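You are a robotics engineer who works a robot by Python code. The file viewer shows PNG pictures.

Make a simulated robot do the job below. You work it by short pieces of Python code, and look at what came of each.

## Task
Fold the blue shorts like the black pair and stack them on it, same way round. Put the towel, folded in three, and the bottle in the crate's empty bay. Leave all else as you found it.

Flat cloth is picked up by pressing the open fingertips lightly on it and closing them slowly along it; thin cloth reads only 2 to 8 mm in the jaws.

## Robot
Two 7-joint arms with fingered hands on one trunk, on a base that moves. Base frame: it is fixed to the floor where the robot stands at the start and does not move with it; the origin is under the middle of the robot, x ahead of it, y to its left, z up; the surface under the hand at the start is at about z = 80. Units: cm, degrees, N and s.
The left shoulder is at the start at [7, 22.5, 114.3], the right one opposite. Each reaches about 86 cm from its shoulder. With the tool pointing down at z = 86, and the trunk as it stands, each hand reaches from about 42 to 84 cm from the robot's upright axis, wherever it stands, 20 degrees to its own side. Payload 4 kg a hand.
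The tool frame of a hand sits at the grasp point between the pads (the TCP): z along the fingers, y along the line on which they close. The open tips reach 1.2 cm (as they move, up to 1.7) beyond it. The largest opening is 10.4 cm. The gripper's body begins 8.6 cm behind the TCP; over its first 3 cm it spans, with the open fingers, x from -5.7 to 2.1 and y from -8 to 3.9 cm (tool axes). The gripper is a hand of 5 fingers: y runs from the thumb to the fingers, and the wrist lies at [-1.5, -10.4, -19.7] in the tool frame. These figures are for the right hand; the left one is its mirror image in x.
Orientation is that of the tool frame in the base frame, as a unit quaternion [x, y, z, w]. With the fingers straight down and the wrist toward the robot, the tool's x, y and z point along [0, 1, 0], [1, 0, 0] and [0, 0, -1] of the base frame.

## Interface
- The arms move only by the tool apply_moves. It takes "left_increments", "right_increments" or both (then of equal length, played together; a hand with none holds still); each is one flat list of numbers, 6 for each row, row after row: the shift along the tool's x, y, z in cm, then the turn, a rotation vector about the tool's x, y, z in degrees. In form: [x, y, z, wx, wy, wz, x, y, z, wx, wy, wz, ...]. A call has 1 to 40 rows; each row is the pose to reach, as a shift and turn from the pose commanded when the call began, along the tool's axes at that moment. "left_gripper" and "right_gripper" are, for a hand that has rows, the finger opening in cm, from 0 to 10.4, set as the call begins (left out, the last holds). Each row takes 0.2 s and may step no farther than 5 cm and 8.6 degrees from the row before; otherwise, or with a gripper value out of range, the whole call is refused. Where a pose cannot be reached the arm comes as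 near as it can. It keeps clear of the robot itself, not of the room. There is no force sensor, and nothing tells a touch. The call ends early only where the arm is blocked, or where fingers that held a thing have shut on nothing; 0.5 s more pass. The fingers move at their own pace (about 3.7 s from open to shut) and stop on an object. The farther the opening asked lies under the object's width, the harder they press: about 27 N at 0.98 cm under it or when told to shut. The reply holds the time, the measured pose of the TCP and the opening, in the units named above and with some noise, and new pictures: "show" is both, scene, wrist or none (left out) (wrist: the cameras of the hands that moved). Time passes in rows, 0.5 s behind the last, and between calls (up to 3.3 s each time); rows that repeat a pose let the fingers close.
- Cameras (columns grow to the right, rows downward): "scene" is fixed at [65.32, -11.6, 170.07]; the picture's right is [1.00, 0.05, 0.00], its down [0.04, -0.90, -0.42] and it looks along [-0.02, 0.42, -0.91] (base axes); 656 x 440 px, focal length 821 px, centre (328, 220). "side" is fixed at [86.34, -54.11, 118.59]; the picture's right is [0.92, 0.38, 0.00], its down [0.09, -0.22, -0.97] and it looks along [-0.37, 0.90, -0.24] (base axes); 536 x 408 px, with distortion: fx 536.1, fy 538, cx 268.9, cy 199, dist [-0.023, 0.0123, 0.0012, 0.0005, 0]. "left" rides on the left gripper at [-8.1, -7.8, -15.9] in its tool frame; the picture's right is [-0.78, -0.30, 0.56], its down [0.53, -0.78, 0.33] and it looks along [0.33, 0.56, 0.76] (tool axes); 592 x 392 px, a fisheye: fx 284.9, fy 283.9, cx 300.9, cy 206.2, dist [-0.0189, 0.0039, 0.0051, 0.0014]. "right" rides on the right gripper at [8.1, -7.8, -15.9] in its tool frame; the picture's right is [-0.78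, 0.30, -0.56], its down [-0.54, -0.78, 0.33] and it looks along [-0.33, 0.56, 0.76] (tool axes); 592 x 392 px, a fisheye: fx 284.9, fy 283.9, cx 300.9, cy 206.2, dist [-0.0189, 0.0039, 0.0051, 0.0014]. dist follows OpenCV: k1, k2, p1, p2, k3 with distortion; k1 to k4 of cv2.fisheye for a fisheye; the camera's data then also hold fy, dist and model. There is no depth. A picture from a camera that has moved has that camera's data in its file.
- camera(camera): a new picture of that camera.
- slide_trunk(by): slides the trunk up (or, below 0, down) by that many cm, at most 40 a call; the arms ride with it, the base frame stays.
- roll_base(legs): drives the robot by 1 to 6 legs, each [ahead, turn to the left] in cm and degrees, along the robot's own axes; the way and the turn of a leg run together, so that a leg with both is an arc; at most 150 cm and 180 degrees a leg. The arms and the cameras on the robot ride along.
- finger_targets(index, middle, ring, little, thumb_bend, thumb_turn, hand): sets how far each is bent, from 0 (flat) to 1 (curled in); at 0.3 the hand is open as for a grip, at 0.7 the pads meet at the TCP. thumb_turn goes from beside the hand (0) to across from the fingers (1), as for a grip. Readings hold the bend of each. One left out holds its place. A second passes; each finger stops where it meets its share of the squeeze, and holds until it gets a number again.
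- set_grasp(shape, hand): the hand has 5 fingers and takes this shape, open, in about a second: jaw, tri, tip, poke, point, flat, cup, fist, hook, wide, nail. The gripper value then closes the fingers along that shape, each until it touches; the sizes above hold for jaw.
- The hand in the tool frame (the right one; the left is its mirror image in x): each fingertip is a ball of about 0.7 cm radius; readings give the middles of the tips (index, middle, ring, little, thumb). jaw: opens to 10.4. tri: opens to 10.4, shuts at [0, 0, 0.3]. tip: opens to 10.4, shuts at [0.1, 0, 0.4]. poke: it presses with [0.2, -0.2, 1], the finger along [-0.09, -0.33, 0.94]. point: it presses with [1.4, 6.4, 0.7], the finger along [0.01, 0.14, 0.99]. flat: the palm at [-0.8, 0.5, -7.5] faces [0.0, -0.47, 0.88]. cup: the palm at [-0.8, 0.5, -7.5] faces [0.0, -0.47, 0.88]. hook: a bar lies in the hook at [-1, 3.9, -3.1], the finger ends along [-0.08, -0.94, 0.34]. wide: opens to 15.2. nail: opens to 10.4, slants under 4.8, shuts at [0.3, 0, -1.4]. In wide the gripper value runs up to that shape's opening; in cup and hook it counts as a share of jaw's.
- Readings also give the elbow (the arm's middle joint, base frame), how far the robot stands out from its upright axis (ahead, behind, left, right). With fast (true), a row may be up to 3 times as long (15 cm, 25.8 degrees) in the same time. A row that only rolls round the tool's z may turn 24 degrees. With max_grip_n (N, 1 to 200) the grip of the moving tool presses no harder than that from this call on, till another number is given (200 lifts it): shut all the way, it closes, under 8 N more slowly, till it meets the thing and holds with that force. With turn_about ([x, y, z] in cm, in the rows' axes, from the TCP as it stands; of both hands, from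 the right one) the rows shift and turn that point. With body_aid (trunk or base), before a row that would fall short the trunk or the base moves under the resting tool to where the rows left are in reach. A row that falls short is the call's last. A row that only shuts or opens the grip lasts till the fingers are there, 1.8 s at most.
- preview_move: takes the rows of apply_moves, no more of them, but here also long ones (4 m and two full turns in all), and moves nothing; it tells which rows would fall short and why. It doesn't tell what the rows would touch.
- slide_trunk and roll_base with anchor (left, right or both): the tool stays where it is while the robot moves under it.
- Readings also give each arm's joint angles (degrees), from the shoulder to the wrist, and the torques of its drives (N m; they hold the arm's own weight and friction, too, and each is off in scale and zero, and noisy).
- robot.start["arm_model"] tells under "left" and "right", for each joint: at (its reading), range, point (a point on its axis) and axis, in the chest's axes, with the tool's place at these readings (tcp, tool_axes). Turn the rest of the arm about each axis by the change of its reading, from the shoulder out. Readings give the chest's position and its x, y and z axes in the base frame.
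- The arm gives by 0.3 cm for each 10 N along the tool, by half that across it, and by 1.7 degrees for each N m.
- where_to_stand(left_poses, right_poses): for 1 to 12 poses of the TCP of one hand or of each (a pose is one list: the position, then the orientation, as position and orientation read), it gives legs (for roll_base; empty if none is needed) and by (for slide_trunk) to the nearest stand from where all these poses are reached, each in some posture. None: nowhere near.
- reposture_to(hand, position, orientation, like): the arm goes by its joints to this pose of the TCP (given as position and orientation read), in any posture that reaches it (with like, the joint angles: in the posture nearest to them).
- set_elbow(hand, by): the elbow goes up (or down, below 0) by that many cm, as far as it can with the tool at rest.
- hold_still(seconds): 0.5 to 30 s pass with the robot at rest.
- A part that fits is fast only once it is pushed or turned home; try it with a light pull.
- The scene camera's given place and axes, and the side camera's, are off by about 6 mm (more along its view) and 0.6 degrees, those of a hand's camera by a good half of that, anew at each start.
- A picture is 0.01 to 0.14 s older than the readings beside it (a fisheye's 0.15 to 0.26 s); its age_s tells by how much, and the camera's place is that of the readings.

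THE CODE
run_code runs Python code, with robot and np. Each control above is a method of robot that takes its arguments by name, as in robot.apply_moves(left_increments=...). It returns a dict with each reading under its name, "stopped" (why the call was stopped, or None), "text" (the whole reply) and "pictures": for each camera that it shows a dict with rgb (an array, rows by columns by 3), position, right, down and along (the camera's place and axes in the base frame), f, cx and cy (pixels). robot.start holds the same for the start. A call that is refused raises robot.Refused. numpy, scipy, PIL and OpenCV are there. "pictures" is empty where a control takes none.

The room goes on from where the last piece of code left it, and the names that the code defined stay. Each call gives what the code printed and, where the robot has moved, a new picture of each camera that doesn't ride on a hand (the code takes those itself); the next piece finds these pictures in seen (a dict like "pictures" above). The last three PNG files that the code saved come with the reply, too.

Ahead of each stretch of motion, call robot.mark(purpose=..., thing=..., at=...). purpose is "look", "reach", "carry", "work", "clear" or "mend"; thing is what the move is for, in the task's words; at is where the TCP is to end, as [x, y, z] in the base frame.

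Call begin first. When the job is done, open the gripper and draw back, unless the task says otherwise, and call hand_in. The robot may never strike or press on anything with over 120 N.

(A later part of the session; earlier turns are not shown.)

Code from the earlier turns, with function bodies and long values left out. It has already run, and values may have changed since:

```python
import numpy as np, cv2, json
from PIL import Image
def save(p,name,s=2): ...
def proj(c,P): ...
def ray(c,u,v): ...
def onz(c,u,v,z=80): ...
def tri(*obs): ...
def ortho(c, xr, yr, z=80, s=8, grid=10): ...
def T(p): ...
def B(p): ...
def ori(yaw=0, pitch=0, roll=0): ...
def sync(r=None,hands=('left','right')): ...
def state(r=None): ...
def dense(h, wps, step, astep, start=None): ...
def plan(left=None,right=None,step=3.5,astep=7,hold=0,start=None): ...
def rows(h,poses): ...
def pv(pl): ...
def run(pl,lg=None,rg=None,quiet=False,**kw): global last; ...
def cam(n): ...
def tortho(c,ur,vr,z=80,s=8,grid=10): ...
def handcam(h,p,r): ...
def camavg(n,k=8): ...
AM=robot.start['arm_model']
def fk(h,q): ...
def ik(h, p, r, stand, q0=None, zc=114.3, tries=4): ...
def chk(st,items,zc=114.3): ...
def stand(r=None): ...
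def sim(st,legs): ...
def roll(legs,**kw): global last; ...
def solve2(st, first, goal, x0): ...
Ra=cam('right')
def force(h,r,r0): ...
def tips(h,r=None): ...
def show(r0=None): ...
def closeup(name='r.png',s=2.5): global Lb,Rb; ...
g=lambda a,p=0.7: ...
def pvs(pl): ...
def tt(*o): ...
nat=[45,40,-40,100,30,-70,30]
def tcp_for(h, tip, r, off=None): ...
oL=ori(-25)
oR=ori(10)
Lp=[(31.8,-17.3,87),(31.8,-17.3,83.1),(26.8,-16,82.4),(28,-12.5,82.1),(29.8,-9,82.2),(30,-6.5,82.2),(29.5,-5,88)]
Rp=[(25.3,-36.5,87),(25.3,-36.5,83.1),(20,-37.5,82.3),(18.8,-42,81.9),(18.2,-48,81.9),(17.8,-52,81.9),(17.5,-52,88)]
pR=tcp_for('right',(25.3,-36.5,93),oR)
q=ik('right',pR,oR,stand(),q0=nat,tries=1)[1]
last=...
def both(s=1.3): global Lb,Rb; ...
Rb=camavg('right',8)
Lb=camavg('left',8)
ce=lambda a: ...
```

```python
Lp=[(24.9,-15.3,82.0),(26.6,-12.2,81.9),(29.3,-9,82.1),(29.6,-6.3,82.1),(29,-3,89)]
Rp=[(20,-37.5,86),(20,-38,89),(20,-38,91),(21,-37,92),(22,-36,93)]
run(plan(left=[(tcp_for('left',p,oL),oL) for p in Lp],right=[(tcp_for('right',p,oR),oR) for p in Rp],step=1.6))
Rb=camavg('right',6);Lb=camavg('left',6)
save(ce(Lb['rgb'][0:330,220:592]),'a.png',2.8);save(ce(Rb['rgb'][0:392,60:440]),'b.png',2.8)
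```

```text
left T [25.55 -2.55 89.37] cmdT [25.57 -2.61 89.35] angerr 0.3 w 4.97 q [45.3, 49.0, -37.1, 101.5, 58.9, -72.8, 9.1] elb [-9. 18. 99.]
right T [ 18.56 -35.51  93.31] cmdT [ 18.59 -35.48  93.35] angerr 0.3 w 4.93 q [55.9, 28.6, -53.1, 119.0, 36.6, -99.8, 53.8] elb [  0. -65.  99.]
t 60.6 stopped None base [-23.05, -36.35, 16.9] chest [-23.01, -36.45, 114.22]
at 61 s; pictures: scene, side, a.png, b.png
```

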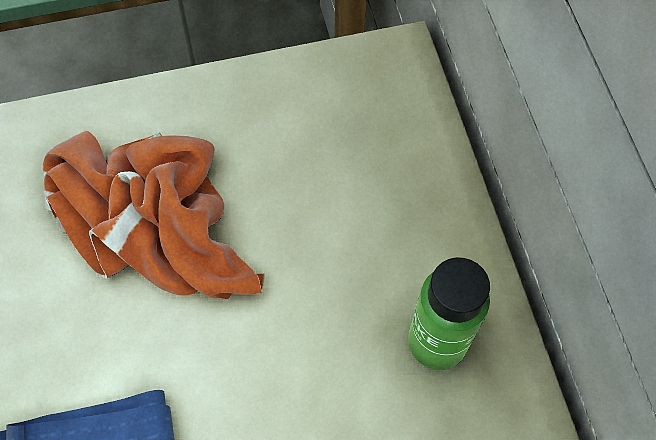

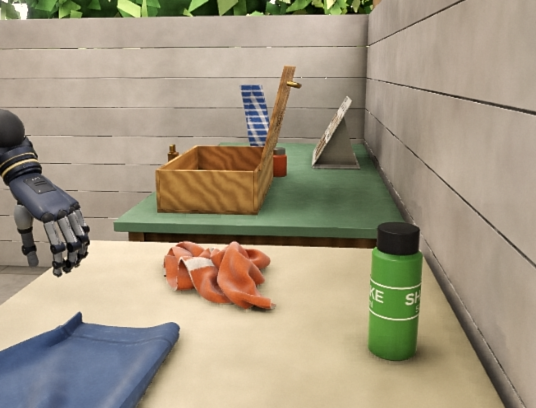

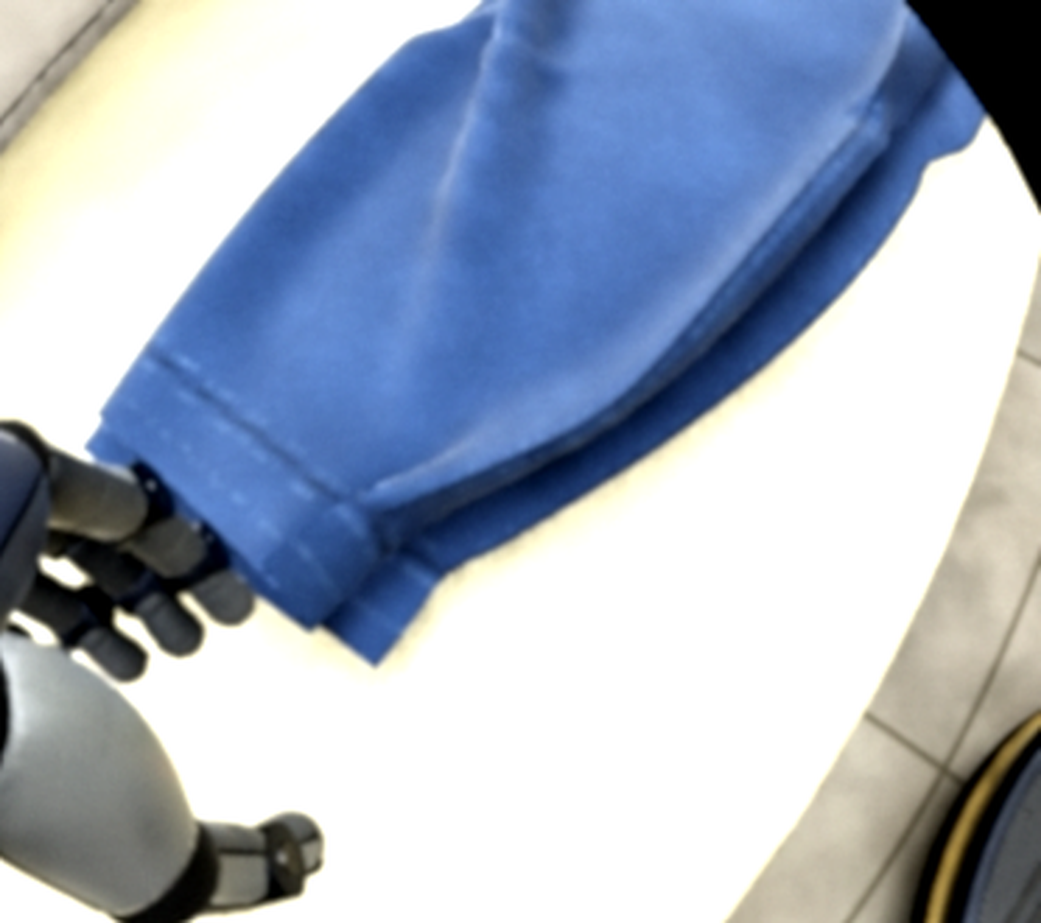

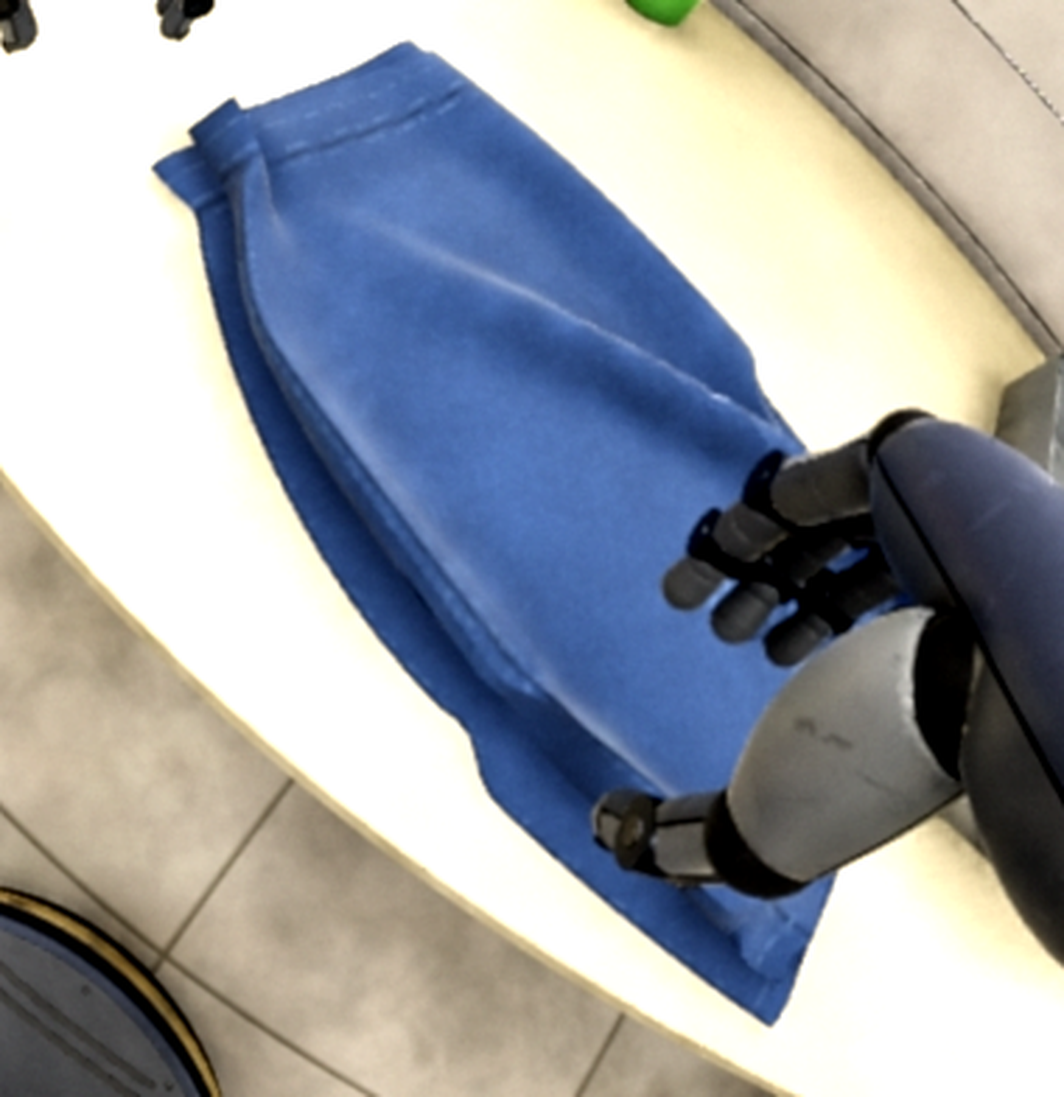

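```python
print('legs',T(onz(Ra,158.5,102.5,0)).round(0),T(onz(Ra,183.5,77,0)).round(0))
def margin(h,q):
    lo,hi=np.array(AM[h]['range']).T;return int(np.min(np.minimum(q-lo,hi-q)))
seedR=[[60,0,-75,75,75,-70,-30],[60,20,-80,90,50,-100,120],[80,0,-100,80,-105,100,-20]]
for S,zc in [((-12,-20,-15),114),((-8,-12,-30),114),((-8,-12,-30),124),((-12,0,-45),114),((-12,0,-45),128),((-16,4,-45),124),((-10,5,-55),124),((-18,-6,-30),128)]:
    print(S,zc)
    for n,h,p,r,sd in [('f2 start','right',(33,-7,82),ori(90),seedR[0]),('f2 end','right',(33,-45,83),ori(90,25),seedR[0]),('pick','right',(23,-21,82),ori(-80),seedR[1]),
      ('f2 start','left',(44.5,-7,82),ori(-90),None),('f2 end','left',(44.5,-45,83),ori(-90,-25),None),('pick','left',(44,-21,82),ori(-100),None)]:
        e,q,el=ik(h,p,r,S,q0=sd,tries=1,zc=zc);print('   ',n,h,float(e),q,el)
```

```text
legs [  19. -128.    0.] [  19. -154.    0.]
(-12, -20, -15) 114
    f2 start right 0.0 [65.0, -9.0, -82.0, 73.0, 81.0, -61.0, -30.0] [19.0, -44.0, 101.0]
    f2 end right 0.0 [44.0, 36.0, -44.0, 77.0, 114.0, -83.0, -82.0] [4.0, -67.0, 95.0]
    pick right 2.34 [82.0, -16.0, -106.0, 91.0, 78.0, -113.0, 170.0] [22.0, -41.0, 109.0]
    f2 start left 0.0 [38.0, 53.0, -36.0, 92.0, 91.0, -75.0, -54.0] [21.0, 21.0, 99.0]
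    f2 end left 0.0 [77.0, -19.0, -69.0, 20.0, 69.0, -77.0, -38.0] [26.0, -20.0, 108.0]
    pick left 0.0 [49.0, 35.0, -48.0, 86.0, 84.0, -77.0, -50.0] [26.0, 11.0, 97.0]
(-8, -12, -30) 114
    f2 start right 0.0 [63.0, -11.0, -83.0, 78.0, 83.0, -65.0, -38.0] [16.0, -42.0, 100.0]
    f2 end right 0.0 [60.0, 25.0, -62.0, 58.0, 122.0, -91.0, -95.0] [4.0, -59.0, 99.0]
    pick right 0.59 [82.0, -15.0, -108.0, 103.0, 73.0, -113.0, 170.0] [19.0, -41.0, 109.0]
    f2 start left 0.0 [19.0, 76.0, -33.0, 113.0, 95.0, -52.0, -39.0] [29.0, 29.0, 106.0]
    f2 end left 0.0 [75.0, -2.0, -73.0, 43.0, 71.0, -79.0, -17.0] [35.0, -15.0, 106.0]
    pick left 0.0 [37.0, 47.0, -40.0, 104.0, 79.0, -70.0, -34.0] [34.0, 17.0, 96.0]
(-8, -12, -30) 124
    f2 start right 0.0 [51.0, -12.0, -84.0, 67.0, 76.0, -61.0, -49.0] [13.0, -40.0, 104.0]
    f2 end right 0.0 [53.0, 16.0, -56.0, 39.0, 111.0, -94.0, -109.0] [6.0, -55.0, 106.0]
    pick right 0.0 [64.0, -14.0, -113.0, 94.0, 54.0, -113.0, 165.0] [16.0, -41.0, 110.0]
    f2 start left 0.0 [16.0, 68.0, -41.0, 103.0, 90.0, -44.0, -47.0] [29.0, 27.0, 111.0]
    f2 end left 0.0 [67.0, -9.0, -71.0, 27.0, 66.0, -69.0, -26.0] [32.0, -17.0, 112.0]
    pick left 0.0 [30.0, 44.0, -44.0, 94.0, 75.0, -61.0, -43.0] [32.0, 16.0, 103.0]
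(-12, 0, -45) 114
    f2 start right 0.0 [70.0, -21.0, -87.0, 54.0, 102.0, -70.0, -67.0] [7.0, -31.0, 104.0]
    f2 end right 7.47 [76.0, -5.0, -88.0, 7.0, 137.0, -103.0, -120.0] [3.0, -40.0, 106.0]
    pick right 0.0 [76.0, -10.0, -101.0, 97.0, 52.0, -113.0, 140.0] [4.0, -38.0, 106.0]
    f2 start left 0.0 [23.0, 82.0, -40.0, 110.0, 93.0, -43.0, -28.0] [34.0, 31.0, 109.0]
    f2 end left 2.16 [81.0, -7.0, -75.0, 7.0, 79.0, -71.0, -32.0] [27.0, -16.0, 110.0]
    pick left 0.0 [37.0, 50.0, -36.0, 96.0, 77.0, -67.0, -29.0] [36.0, 18.0, 97.0]
(-12, 0, -45) 128
    f2 start right 2.07 [55.0, -21.0, -90.0, 44.0, 95.0, -62.0, -80.0] [4.0, -29.0, 111.0]
    f2 end right 11.03 [66.0, -4.0, -86.0, 7.0, 130.0, -92.0, -129.0] [1.0, -39.0, 115.0]
    pick right 0.0 [53.0, -9.0, -103.0, 82.0, 27.0, -105.0, 131.0] [0.0, -34.0, 108.0]
    f2 start left 0.0 [12.0, 66.0, -40.0, 95.0, 87.0, -36.0, -39.0] [33.0, 29.0, 114.0]
    f2 end left 4.85 [68.0, -8.0, -51.0, 7.0, 53.0, -58.0, -34.0] [26.0, -15.0, 117.0]
    pick left 0.0 [30.0, 43.0, -42.0, 80.0, 75.0, -53.0, -43.0] [34.0, 16.0, 107.0]
(-16, 4, -45) 124
    f2 start right 3.24 [63.0, -21.0, -90.0, 40.0, 103.0, -65.0, -84.0] [2.0, -26.0, 110.0]
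    f2 end right 14.05 [70.0, -4.0, -79.0, 7.0, 125.0, -93.0, -126.0] [-2.0, -36.0, 113.0]
    pick right 0.0 [60.0, -8.0, -98.0, 79.0, 31.0, -103.0, 125.0] [-3.0, -32.0, 107.0]
    f2 start left 0.0 [21.0, 61.0, -37.0, 90.0, 85.0, -48.0, -38.0] [30.0, 29.0, 109.0]
    f2 end left 8.25 [73.0, -7.0, -66.0, 7.0, 69.0, -57.0, -34.0] [23.0, -11.0, 115.0]
    pick left 0.0 [41.0, 39.0, -43.0, 71.0, 78.0, -59.0, -45.0] [32.0, 16.0, 105.0]
(-10, 5, -55) 124
    f2 start right 3.13 [58.0, -21.0, -90.0, 51.0, 97.0, -67.0, -81.0] [1.0, -27.0, 108.0]
    f2 end right 14.08 [71.0, -10.0, -95.0, 7.0, 136.0, -94.0, -129.0] [-1.0, -34.0, 113.0]
    pick right 0.0 [57.0, -9.0, -101.0, 86.0, 27.0, -105.0, 123.0] [-3.0, -32.0, 106.0]
    f2 start left 0.0 [16.0, 83.0, -53.0, 107.0, 83.0, -21.0, -19.0] [41.0, 29.0, 119.0]
    f2 end left 3.13 [71.0, -2.0, -31.0, 7.0, 36.0, -63.0, -31.0] [29.0, -15.0, 115.0]
    pick left 0.0 [26.0, 54.0, -40.0, 92.0, 74.0, -50.0, -28.0] [40.0, 19.0, 106.0]
(-18, -6, -30) 128
    f2 start right 1.59 [59.0, -21.0, -90.0, 32.0, 103.0, -58.0, -79.0] [6.0, -30.0, 112.0]
    f2 end right 7.89 [63.0, 3.0, -55.0, 7.0, 107.0, -92.0, -125.0] [3.0, -44.0, 114.0]
    pick right 0.0 [53.0, -8.0, -98.0, 74.0, 30.0, -107.0, 137.0] [3.0, -36.0, 108.0]
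    f2 start left 0.0 [31.0, 45.0, -39.0, 73.0, 85.0, -58.0, -60.0] [22.0, 23.0, 108.0]
    f2 end left 8.81 [68.0, -15.0, -57.0, 7.0, 57.0, -55.0, -41.0] [20.0, -14.0, 117.0]
    pick left 0.0 [47.0, 27.0, -51.0, 55.0, 84.0, -60.0, -64.0] [26.0, 11.0, 108.0]
at 61 s; pictures: none, as the robot has not moved
```

```python
robot.mark(purpose='reach',thing='waistband of the blue shorts',at=B((44.5,-7,82)).tolist())
pl=plan(left=[((17,1,98),ori(-45))],right=[((8,-28,98),ori(65))],step=3.5,astep=8)
s=pvs(pl);print(s)
if 'every row' in s:
    run(pl,quiet=True)
    Lg=solve2(stand(),[],np.array([-11,-23,-18]),[11,35,11,-53])
    roll(Lg)
    both()
    save(g(tortho(Rb,(10,60),(-60,5),z=81,s=14,grid=5)),'o2.png',1)
```

```text
every row is in reach
legs [[11.8, 35.4], [11.0, -53.6]] end [-11. -23. -18.] u range -31.9 -11.0
left T [44.85 -8.78 98.07] cmdT [44.85 -8.78 98.07] angerr 0.0 w 4.97 q [45.5, 64.4, -27.7, 111.1, 86.5, -78.7, -10.5] elb [ 22.  22. 105.]
right T [ 27.82 -34.08  98.04] cmdT [ 27.82 -34.08  98.04] angerr 0.0 w 4.93 q [60.2, 25.8, -50.4, 125.2, 66.9, -90.3, 17.9] elb [ 12. -66. 100.]
t 67.0 stopped None base [-4.29, -25.12, 0.3] chest [-4.05, -24.86, 114.27]
stand [-11.3 -22.8 -16.4]
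at 67 s; pictures: scene, side, r.png, o2.png
```

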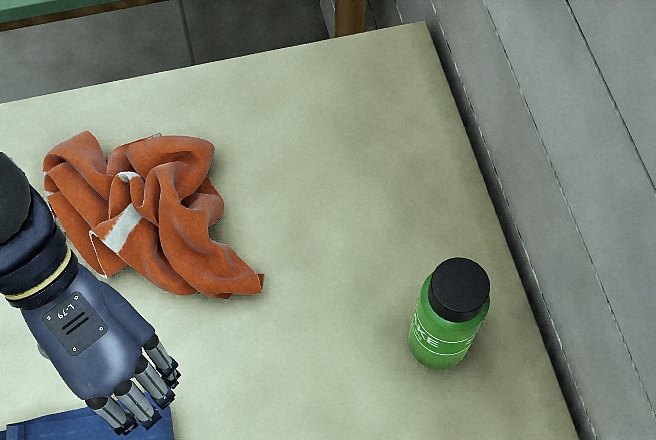

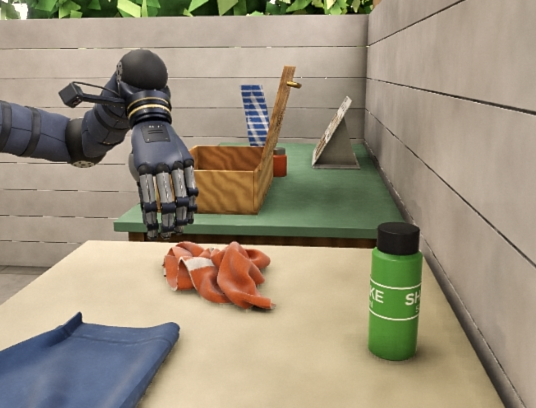

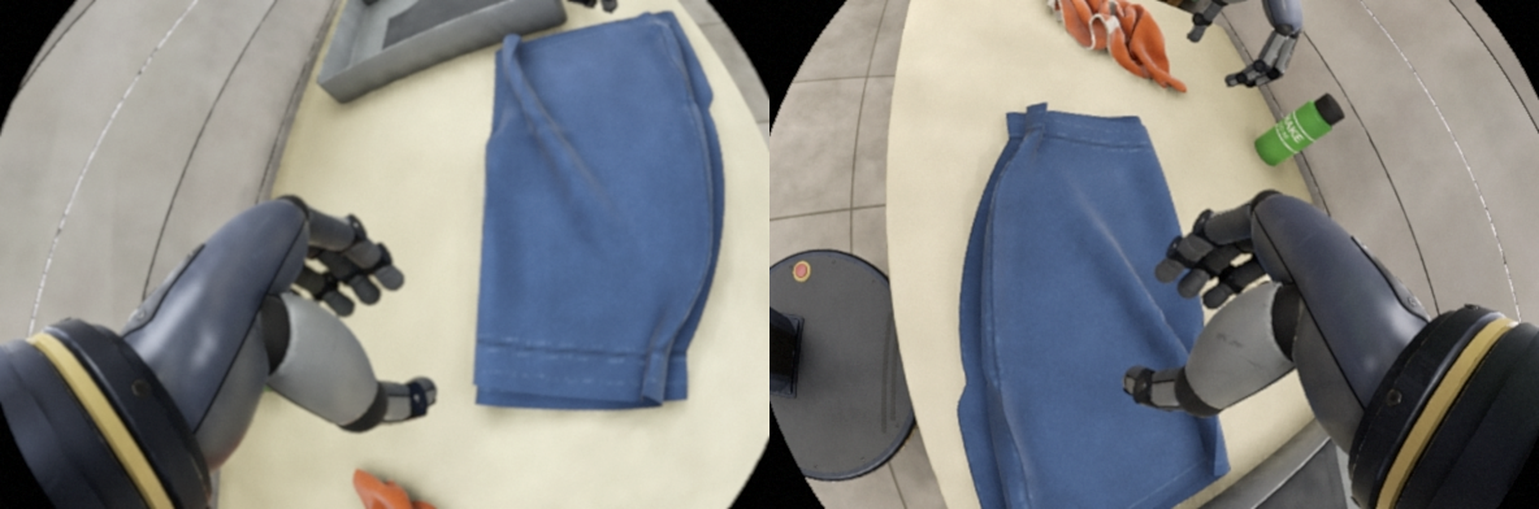

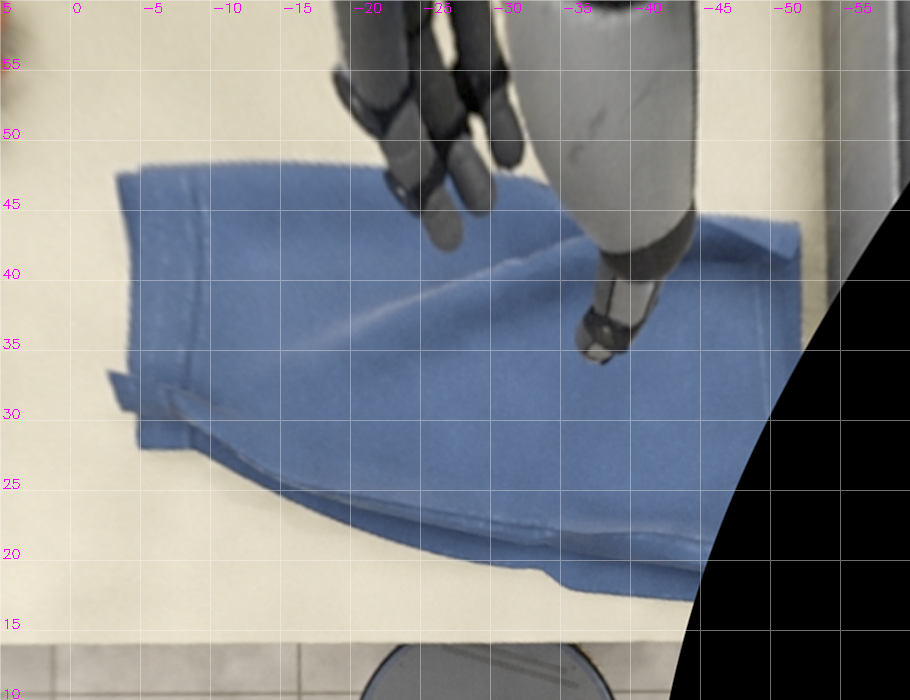

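```python
save(g(tortho(Lb,(22,52),(-20,5),z=80.8,s=25,grid=5)),'o1.png',1)
oL=ori(-90,3);oR=ori(90,-2)
pl=plan(left=[((44.3,-6.75,88),oL),((44.1,-6.75,83.6),oL)],right=[((32,-8,90),oR),((33.2,-6.5,83.6),oR)],step=3.5,astep=7)
s=pvs(pl);print(s)
if 'every row' in s:
    run(pl,lg=4,rg=4);free=last;show();closeup()
```

```text
every row is in reach
left T [44.13 -6.79 83.64] cmdT [44.1  -6.75 83.6 ] angerr 0.3 w 4.09 q [29.5, 60.4, -28.9, 96.3, 97.9, -73.4, -57.3] elb [ 20.  21. 100.]
right T [33.17 -6.51 83.62] cmdT [33.2 -6.5 83.6] angerr 0.2 w 3.92 q [72.4, -15.7, -88.9, 68.1, 87.5, -56.9, -27.3] elb [ 21. -44. 105.]
t 69.5 stopped None base [-4.29, -25.12, 0.3] chest [-4.01, -24.93, 114.19]
left tips [[43.52, -9.52, 83.44], [45.31, -9.51, 83.53], [46.9, -9.59, 83.83], [48.44, -9.8, 85.06], [44.22, -3.93, 83.24]] bend [0.55, 0.55, 0.55, 0.54, 0.53, 1.0] F 
right tips [[32.57, -3.83, 83.12], [34.27, -3.81, 83.23], [35.83, -3.66, 83.53], [37.39, -3.39, 84.75], [33.18, -9.3, 83.36]] bend [0.54, 0.55, 0.55, 0.54, 0.54, 1.0] F
at 70 s; pictures: scene, side, o1.png, r.png
```

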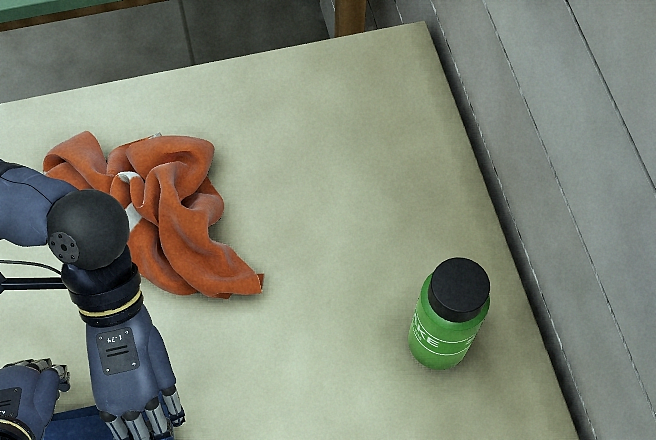

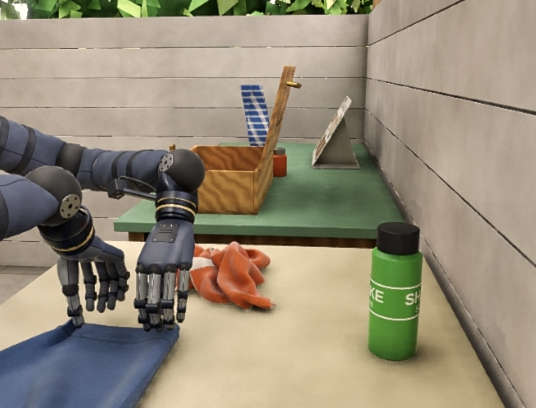

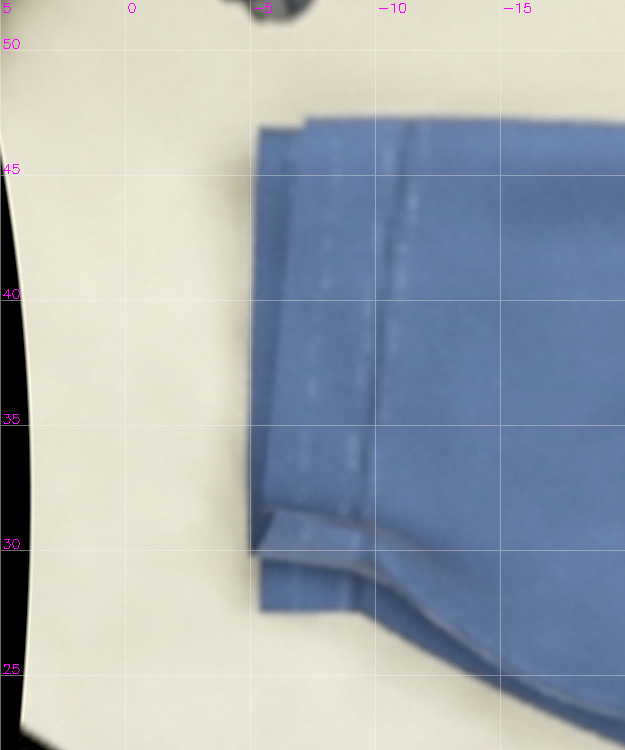

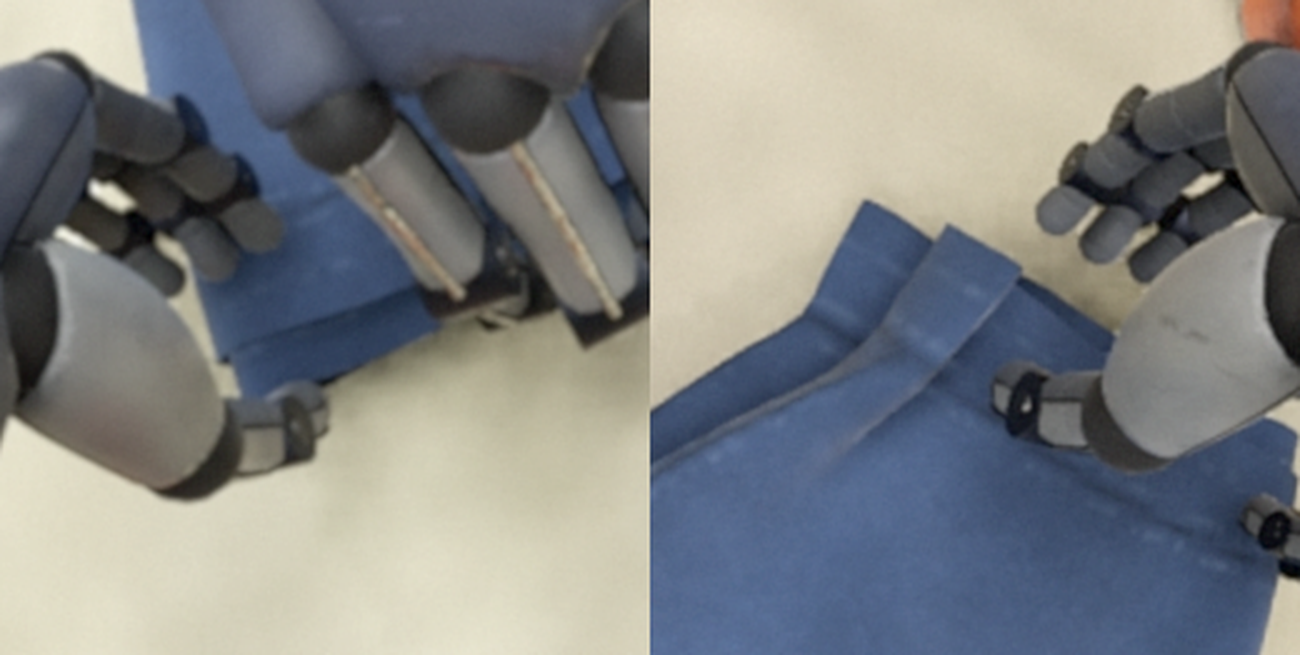

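```python
run(plan(left=[((44.1,-6.95,81.1),oL)],right=[((33.3,-6.7,81.1),oR)],step=0.7));show(free)
closeup('a.png')
run(plan(left=[((44.1,-8.7,81.1),oL)],right=[((33.3,-8.4,81.1),oR)],step=0.26,hold=3),lg=0,rg=0,max_grip_n=12);show(free)
closeup()
```

```text
left T [44.15 -7.05 81.46] cmdT [44.1  -6.95 81.1 ] angerr 0.4 w 3.95 q [27.8, 59.0, -29.5, 94.7, 96.8, -71.4, -59.4] elb [19. 21. 99.]
right T [33.24 -6.66 81.43] cmdT [33.3 -6.7 81.1] angerr 0.3 w 3.92 q [70.0, -15.7, -90.0, 66.4, 86.4, -55.6, -29.2] elb [ 21. -44. 103.]
t 70.8 stopped None base [-4.29, -25.12, 0.3] chest [-4.12, -24.93, 114.21]
left tips [[43.53, -9.69, 81.19], [45.26, -9.68, 81.39], [46.95, -9.74, 81.58], [48.46, -10.05, 82.92], [44.23, -4.2, 81.04]] bend [0.56, 0.56, 0.55, 0.54, 0.53, 1.0] F [0.6 1.4 6.7]
right tips [[32.64, -3.99, 80.94], [34.34, -3.96, 81.05], [35.9, -3.81, 81.35], [37.45, -3.55, 82.58], [33.37, -9.38, 81.27]] bend [0.54, 0.55, 0.55, 0.54, 0.54, 1.0] F [ 0.5 -2.1  7.4]
left T [44.15 -8.81 81.57] cmdT [44.1 -8.7 81.1] angerr 0.4 w 0.0 q [29.4, 57.1, -30.7, 95.4, 94.7, -71.4, -56.9] elb [20. 20. 99.]
right T [33.23 -8.25 81.54] cmdT [33.3 -8.4 81.1] angerr 0.4 w 0.0 q [70.1, -12.8, -89.6, 69.5, 86.3, -55.8, -29.0] elb [ 21. -46. 103.]
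t 73.3 stopped None base [-4.29, -25.12, 0.3] chest [-4.14, -24.95, 114.19]
left tips [[43.29, -9.09, 81.24], [45.24, -9.21, 81.31], [46.87, -8.78, 81.6], [48.46, -8.88, 82.85], [44.07, -7.63, 81.12]] bend [0.7, 0.71, 0.72, 0.72, 0.7, 1.0] F [-1.   1.3  8.6]
right tips [[32.62, -7.83, 81.06], [34.32, -7.6, 81.18], [36.03, -8.29, 81.53], [37.52, -8.02, 82.71], [33.38, -9.28, 81.25]] bend [0.69, 0.7, 0.71, 0.72, 0.68, 1.0] F [0.3 1.3 8.6]
at 73 s; pictures: scene, side, a.png, r.png
```

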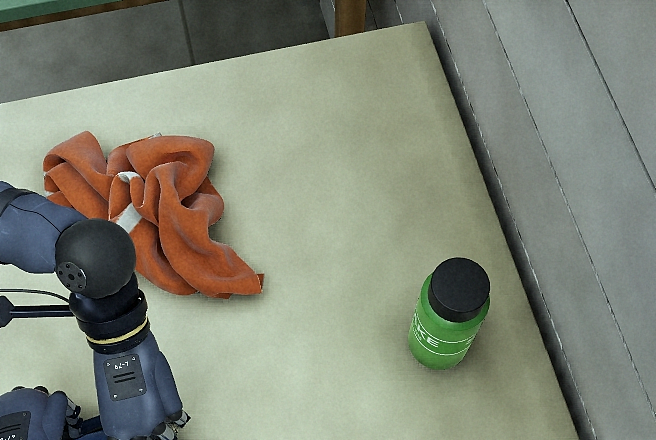

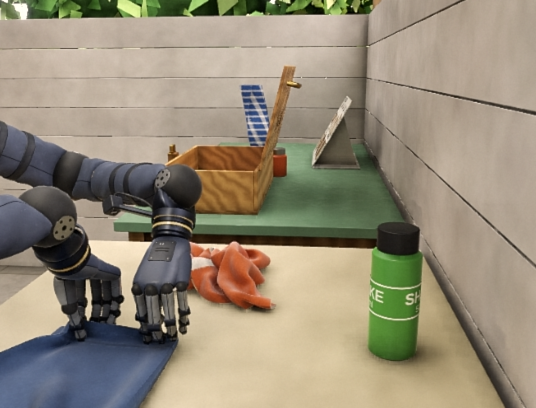

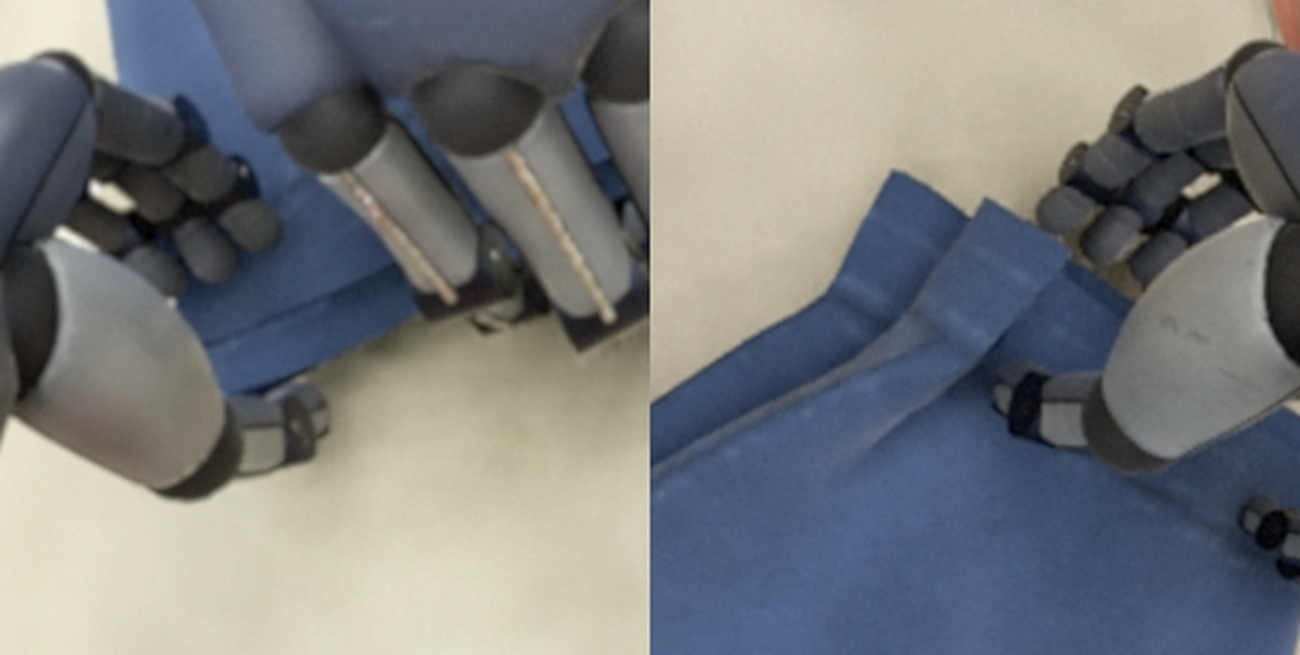

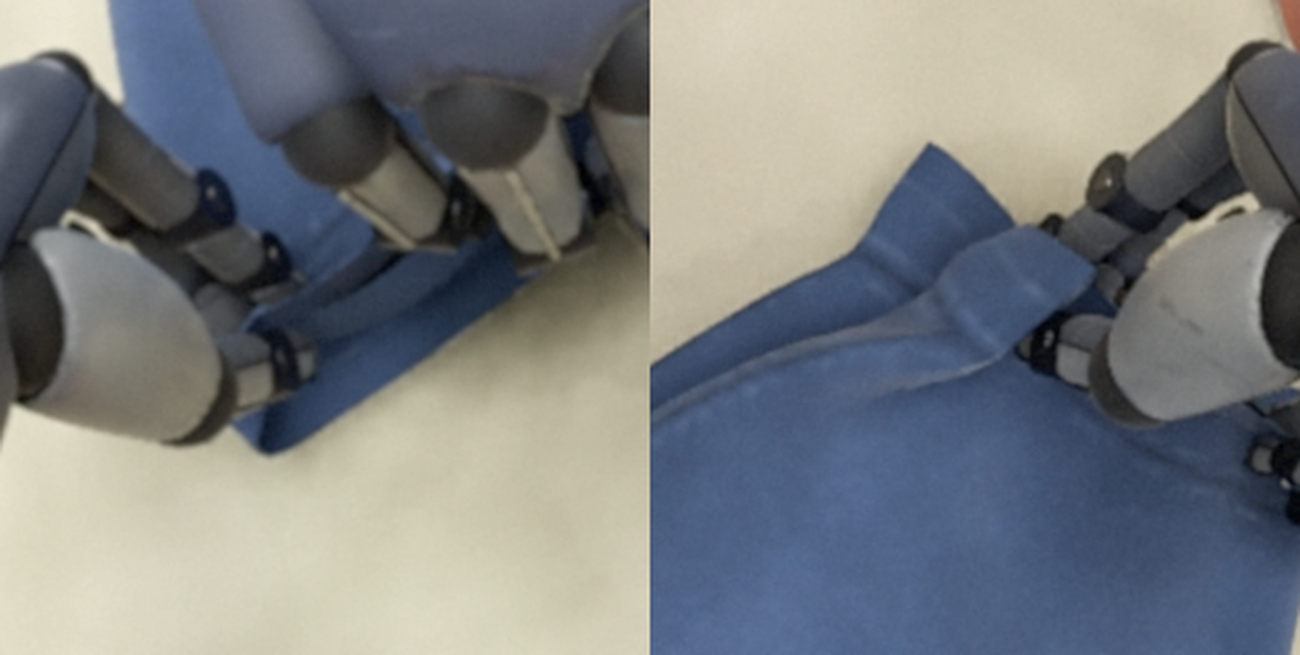

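```python
robot.mark(purpose='work',thing='blue shorts, waist over the legs',at=B((38,-46,83)).tolist())
run(plan(left=[((44.1,-8.7,85.5),oL)],right=[((33.3,-8.4,85.5),oR)],step=1.0));show(free)
closeup()
Sn=camavg('scene',3);Dn=camavg('side',3)
save(g(Dn['rgb'][240:408,0:240]),'a.png',4)
```

```text
left T [44.11 -8.66 85.51] cmdT [44.1 -8.7 85.5] angerr 0.2 w 0.0 q [32.6, 58.8, -29.3, 98.2, 96.3, -75.1, -52.9] elb [ 20.  20. 100.]
right T [33.31 -8.36 85.53] cmdT [33.3 -8.4 85.5] angerr 0.2 w 0.0 q [73.6, -12.4, -86.6, 72.3, 87.4, -59.3, -26.2] elb [ 21. -46. 105.]
t 74.8 stopped None base [-4.29, -25.12, 0.3] chest [-3.99, -24.89, 114.18]
left tips [[43.25, -8.94, 85.18], [45.14, -8.89, 85.23], [46.83, -8.64, 85.53], [48.43, -8.75, 86.78], [44.08, -7.55, 85.04]] bend [0.69, 0.71, 0.72, 0.72, 0.7, 1.0] F [-3.6  1.4  1.4]
right tips [[32.7, -7.94, 85.05], [34.46, -7.87, 85.14], [36.11, -8.41, 85.51], [37.6, -8.13, 86.68], [33.46, -9.39, 85.24]] bend [0.69, 0.7, 0.72, 0.72, 0.68, 1.0] F [-0.7  1.1 -1.5]
at 75 s; pictures: scene, side, r.png, a.png
```

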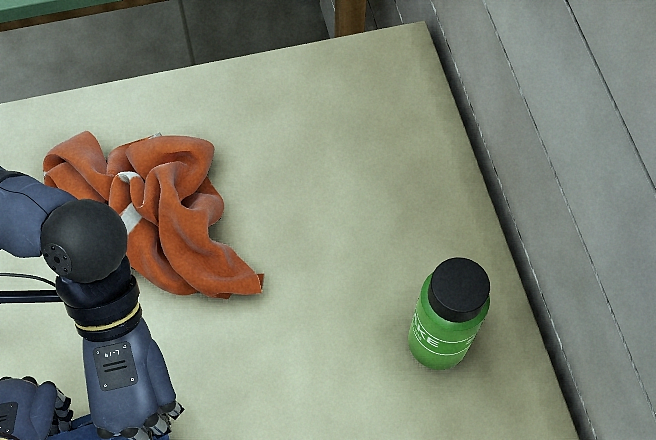

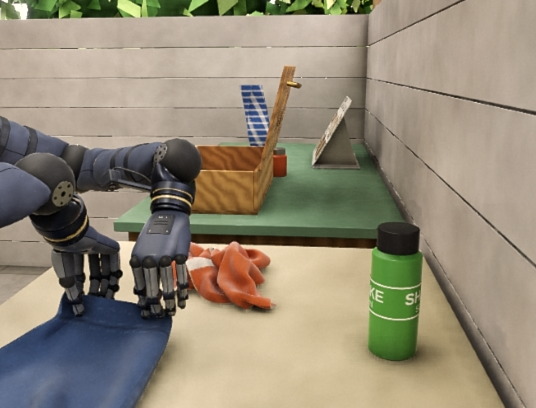

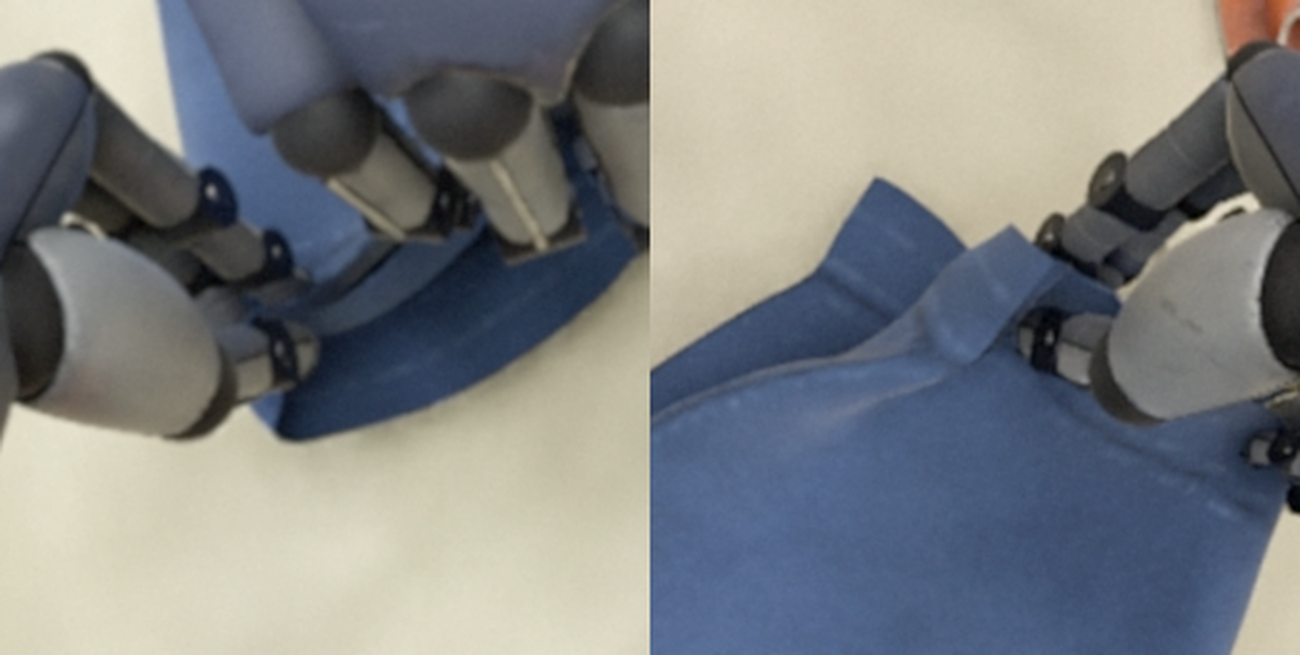

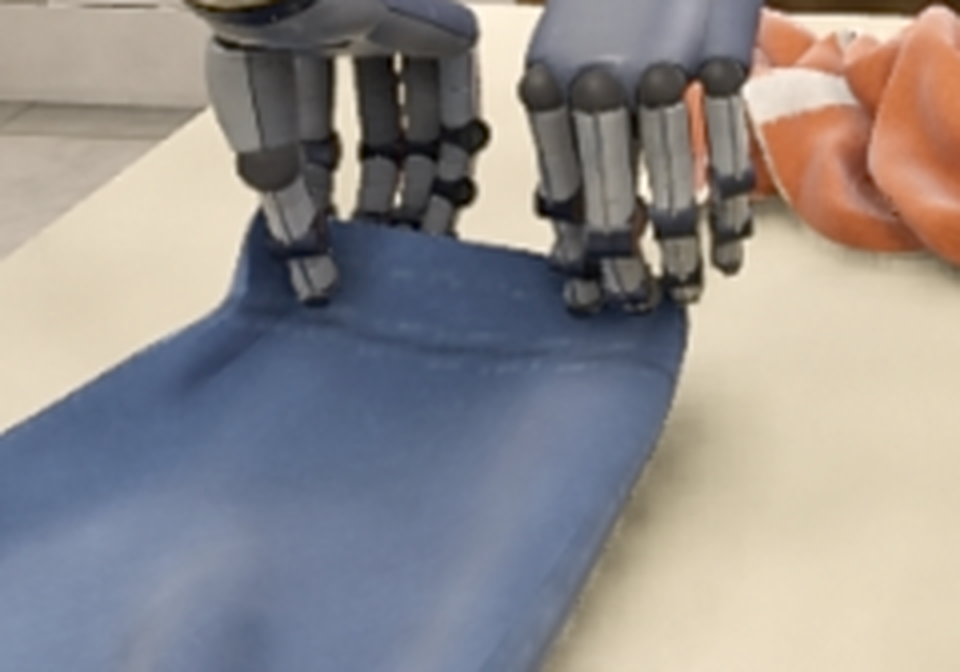

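```python
Rb=camavg('right',6);Lb=camavg('left',6)
def dots(c,P,s=3,crop=None,name='a.png',gam=0.7):
    im=cv2.resize(g(c['rgb'],gam),None,fx=s,fy=s,interpolation=cv2.INTER_CUBIC)
    for i,p in enumerate(P):
        u,v=(proj(c,B(p))+0.5)*s;cv2.circle(im,(int(u),int(v)),3,(255,0,0),-1)
    if crop: im=im[crop[0]*s:crop[1]*s,crop[2]*s:crop[3]*s]
    Image.fromarray(im).save(name)
P=[(u,-5.3,80.5) for u in (28.2,32,36,40,44,47)]+[(28.2,-9.3,80.5),(24.3,-16,80.5),(21,-24,80.5)]
dots(Rb,P,3,(100,392,0,420),'a.png');dots(Lb,P,3,(100,392,230,592),'b.png')
Sn=camavg('scene',3);dots(Sn,P,4,(340,440,0,240),'c.png')
```

```text
at 75 s; pictures: a.png, b.png, c.png
```

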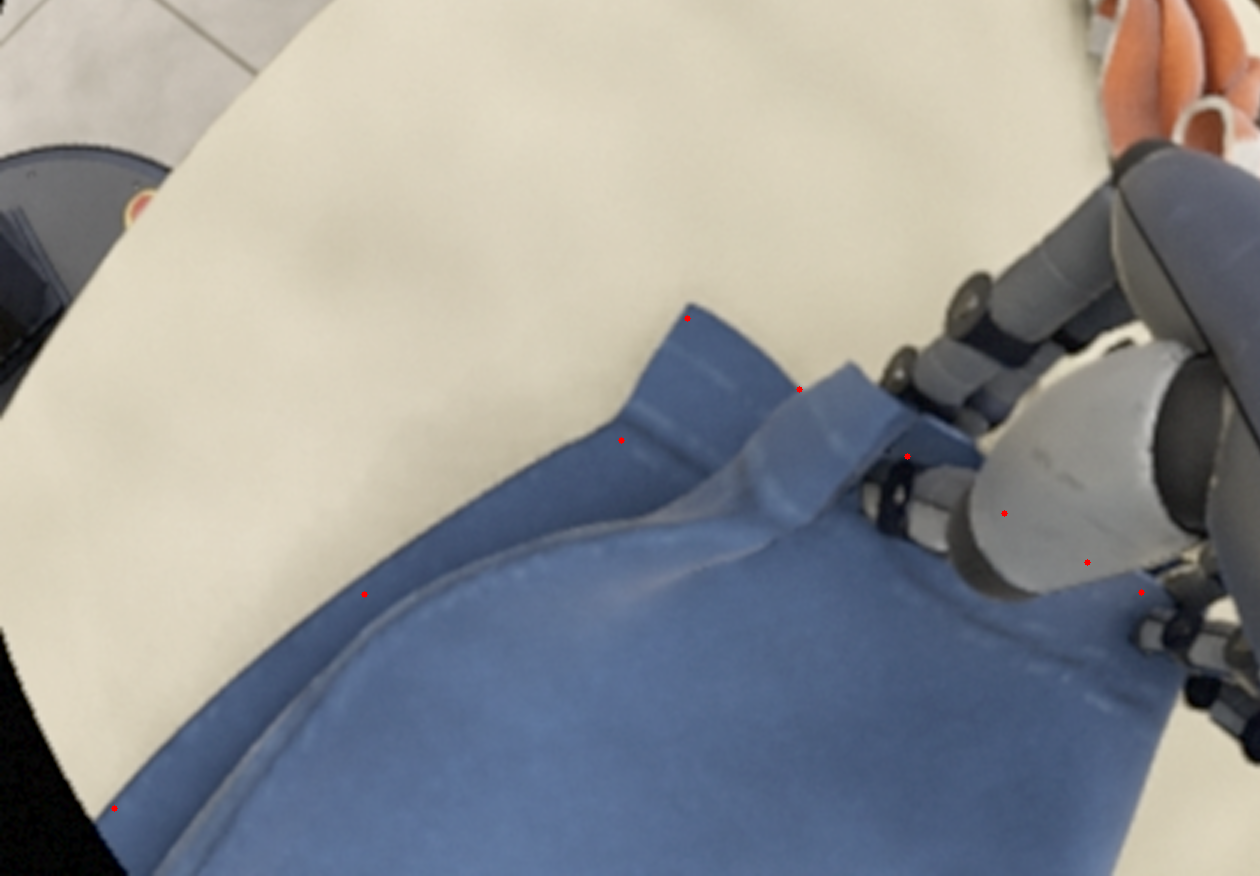

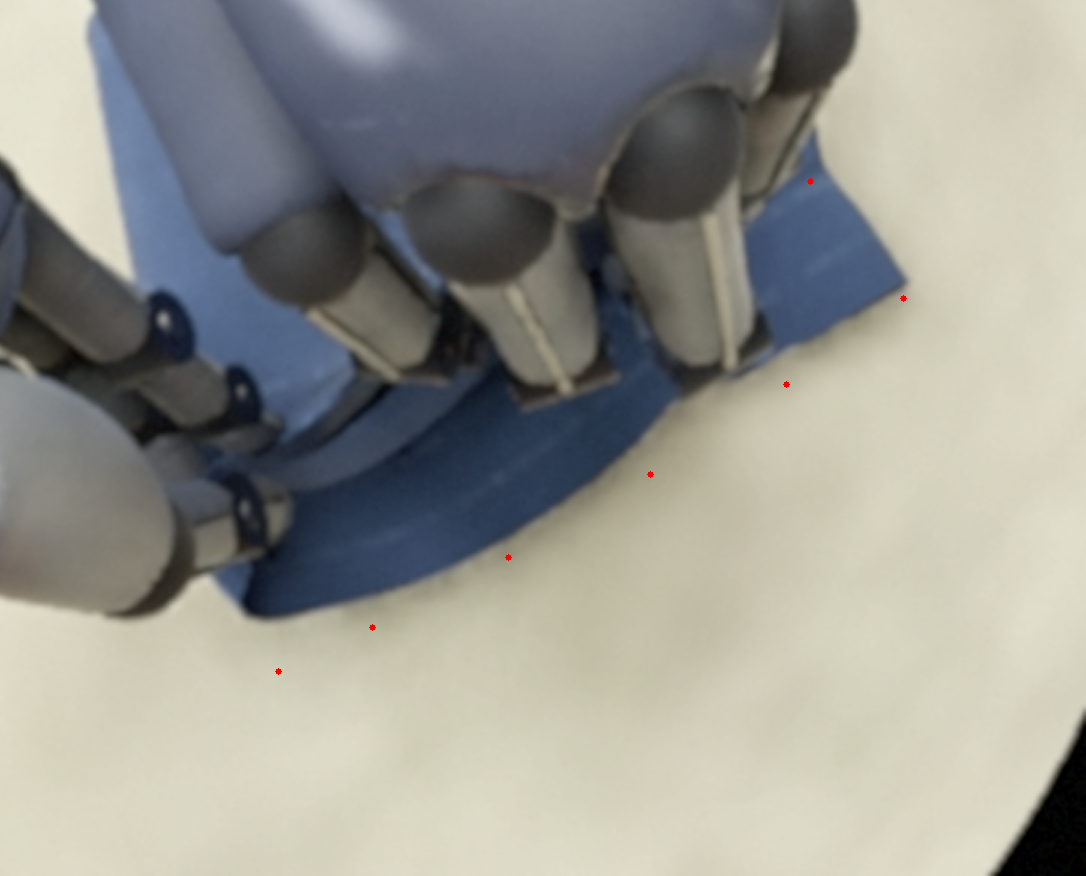

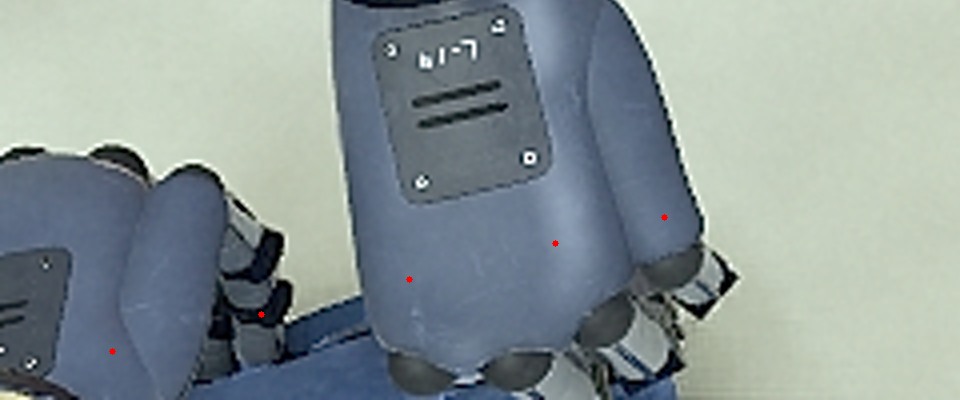

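```python
robot.mark(purpose='mend',thing='blue shorts, regrip both legs at the waistband',at=B((35,-8,83)).tolist())
oL=ori(-105,0);oR=ori(90,-18)
pl=plan(left=[((44.1,-8.7,85.5),ori(-92,3)),((44.3,-10,91.5),oL)],right=[((33.3,-8.0,85.5),ori(90,-3)),((33.5,-5.5,86.5),oR)],step=1.2,astep=3)
pl={h:[pl[h][0]]*2+pl[h] for h in pl}
s=pvs(pl);print(s)
if 'every row' in s:
    run(pl,rg=6.5);show()
    Rb=camavg('right',4);Lb=camavg('left',4)
    dots(Rb,P,3,(100,392,0,420),'a.png');dots(Lb,P,3,(100,392,230,592),'b.png')
```

```text
right hand would fall short: row 7, 8, 9 (row 7: the arm would meet the robot's body; short by 0.5 cm and 3.0 degrees; no clear posture reaches the last pose from here; it does with the tool turned by [14.0, 4.0, 0.0] degrees about the base axes; with body_aid the robot looks for a place from which the rows are in reach)
at 75 s; pictures: scene, side
```

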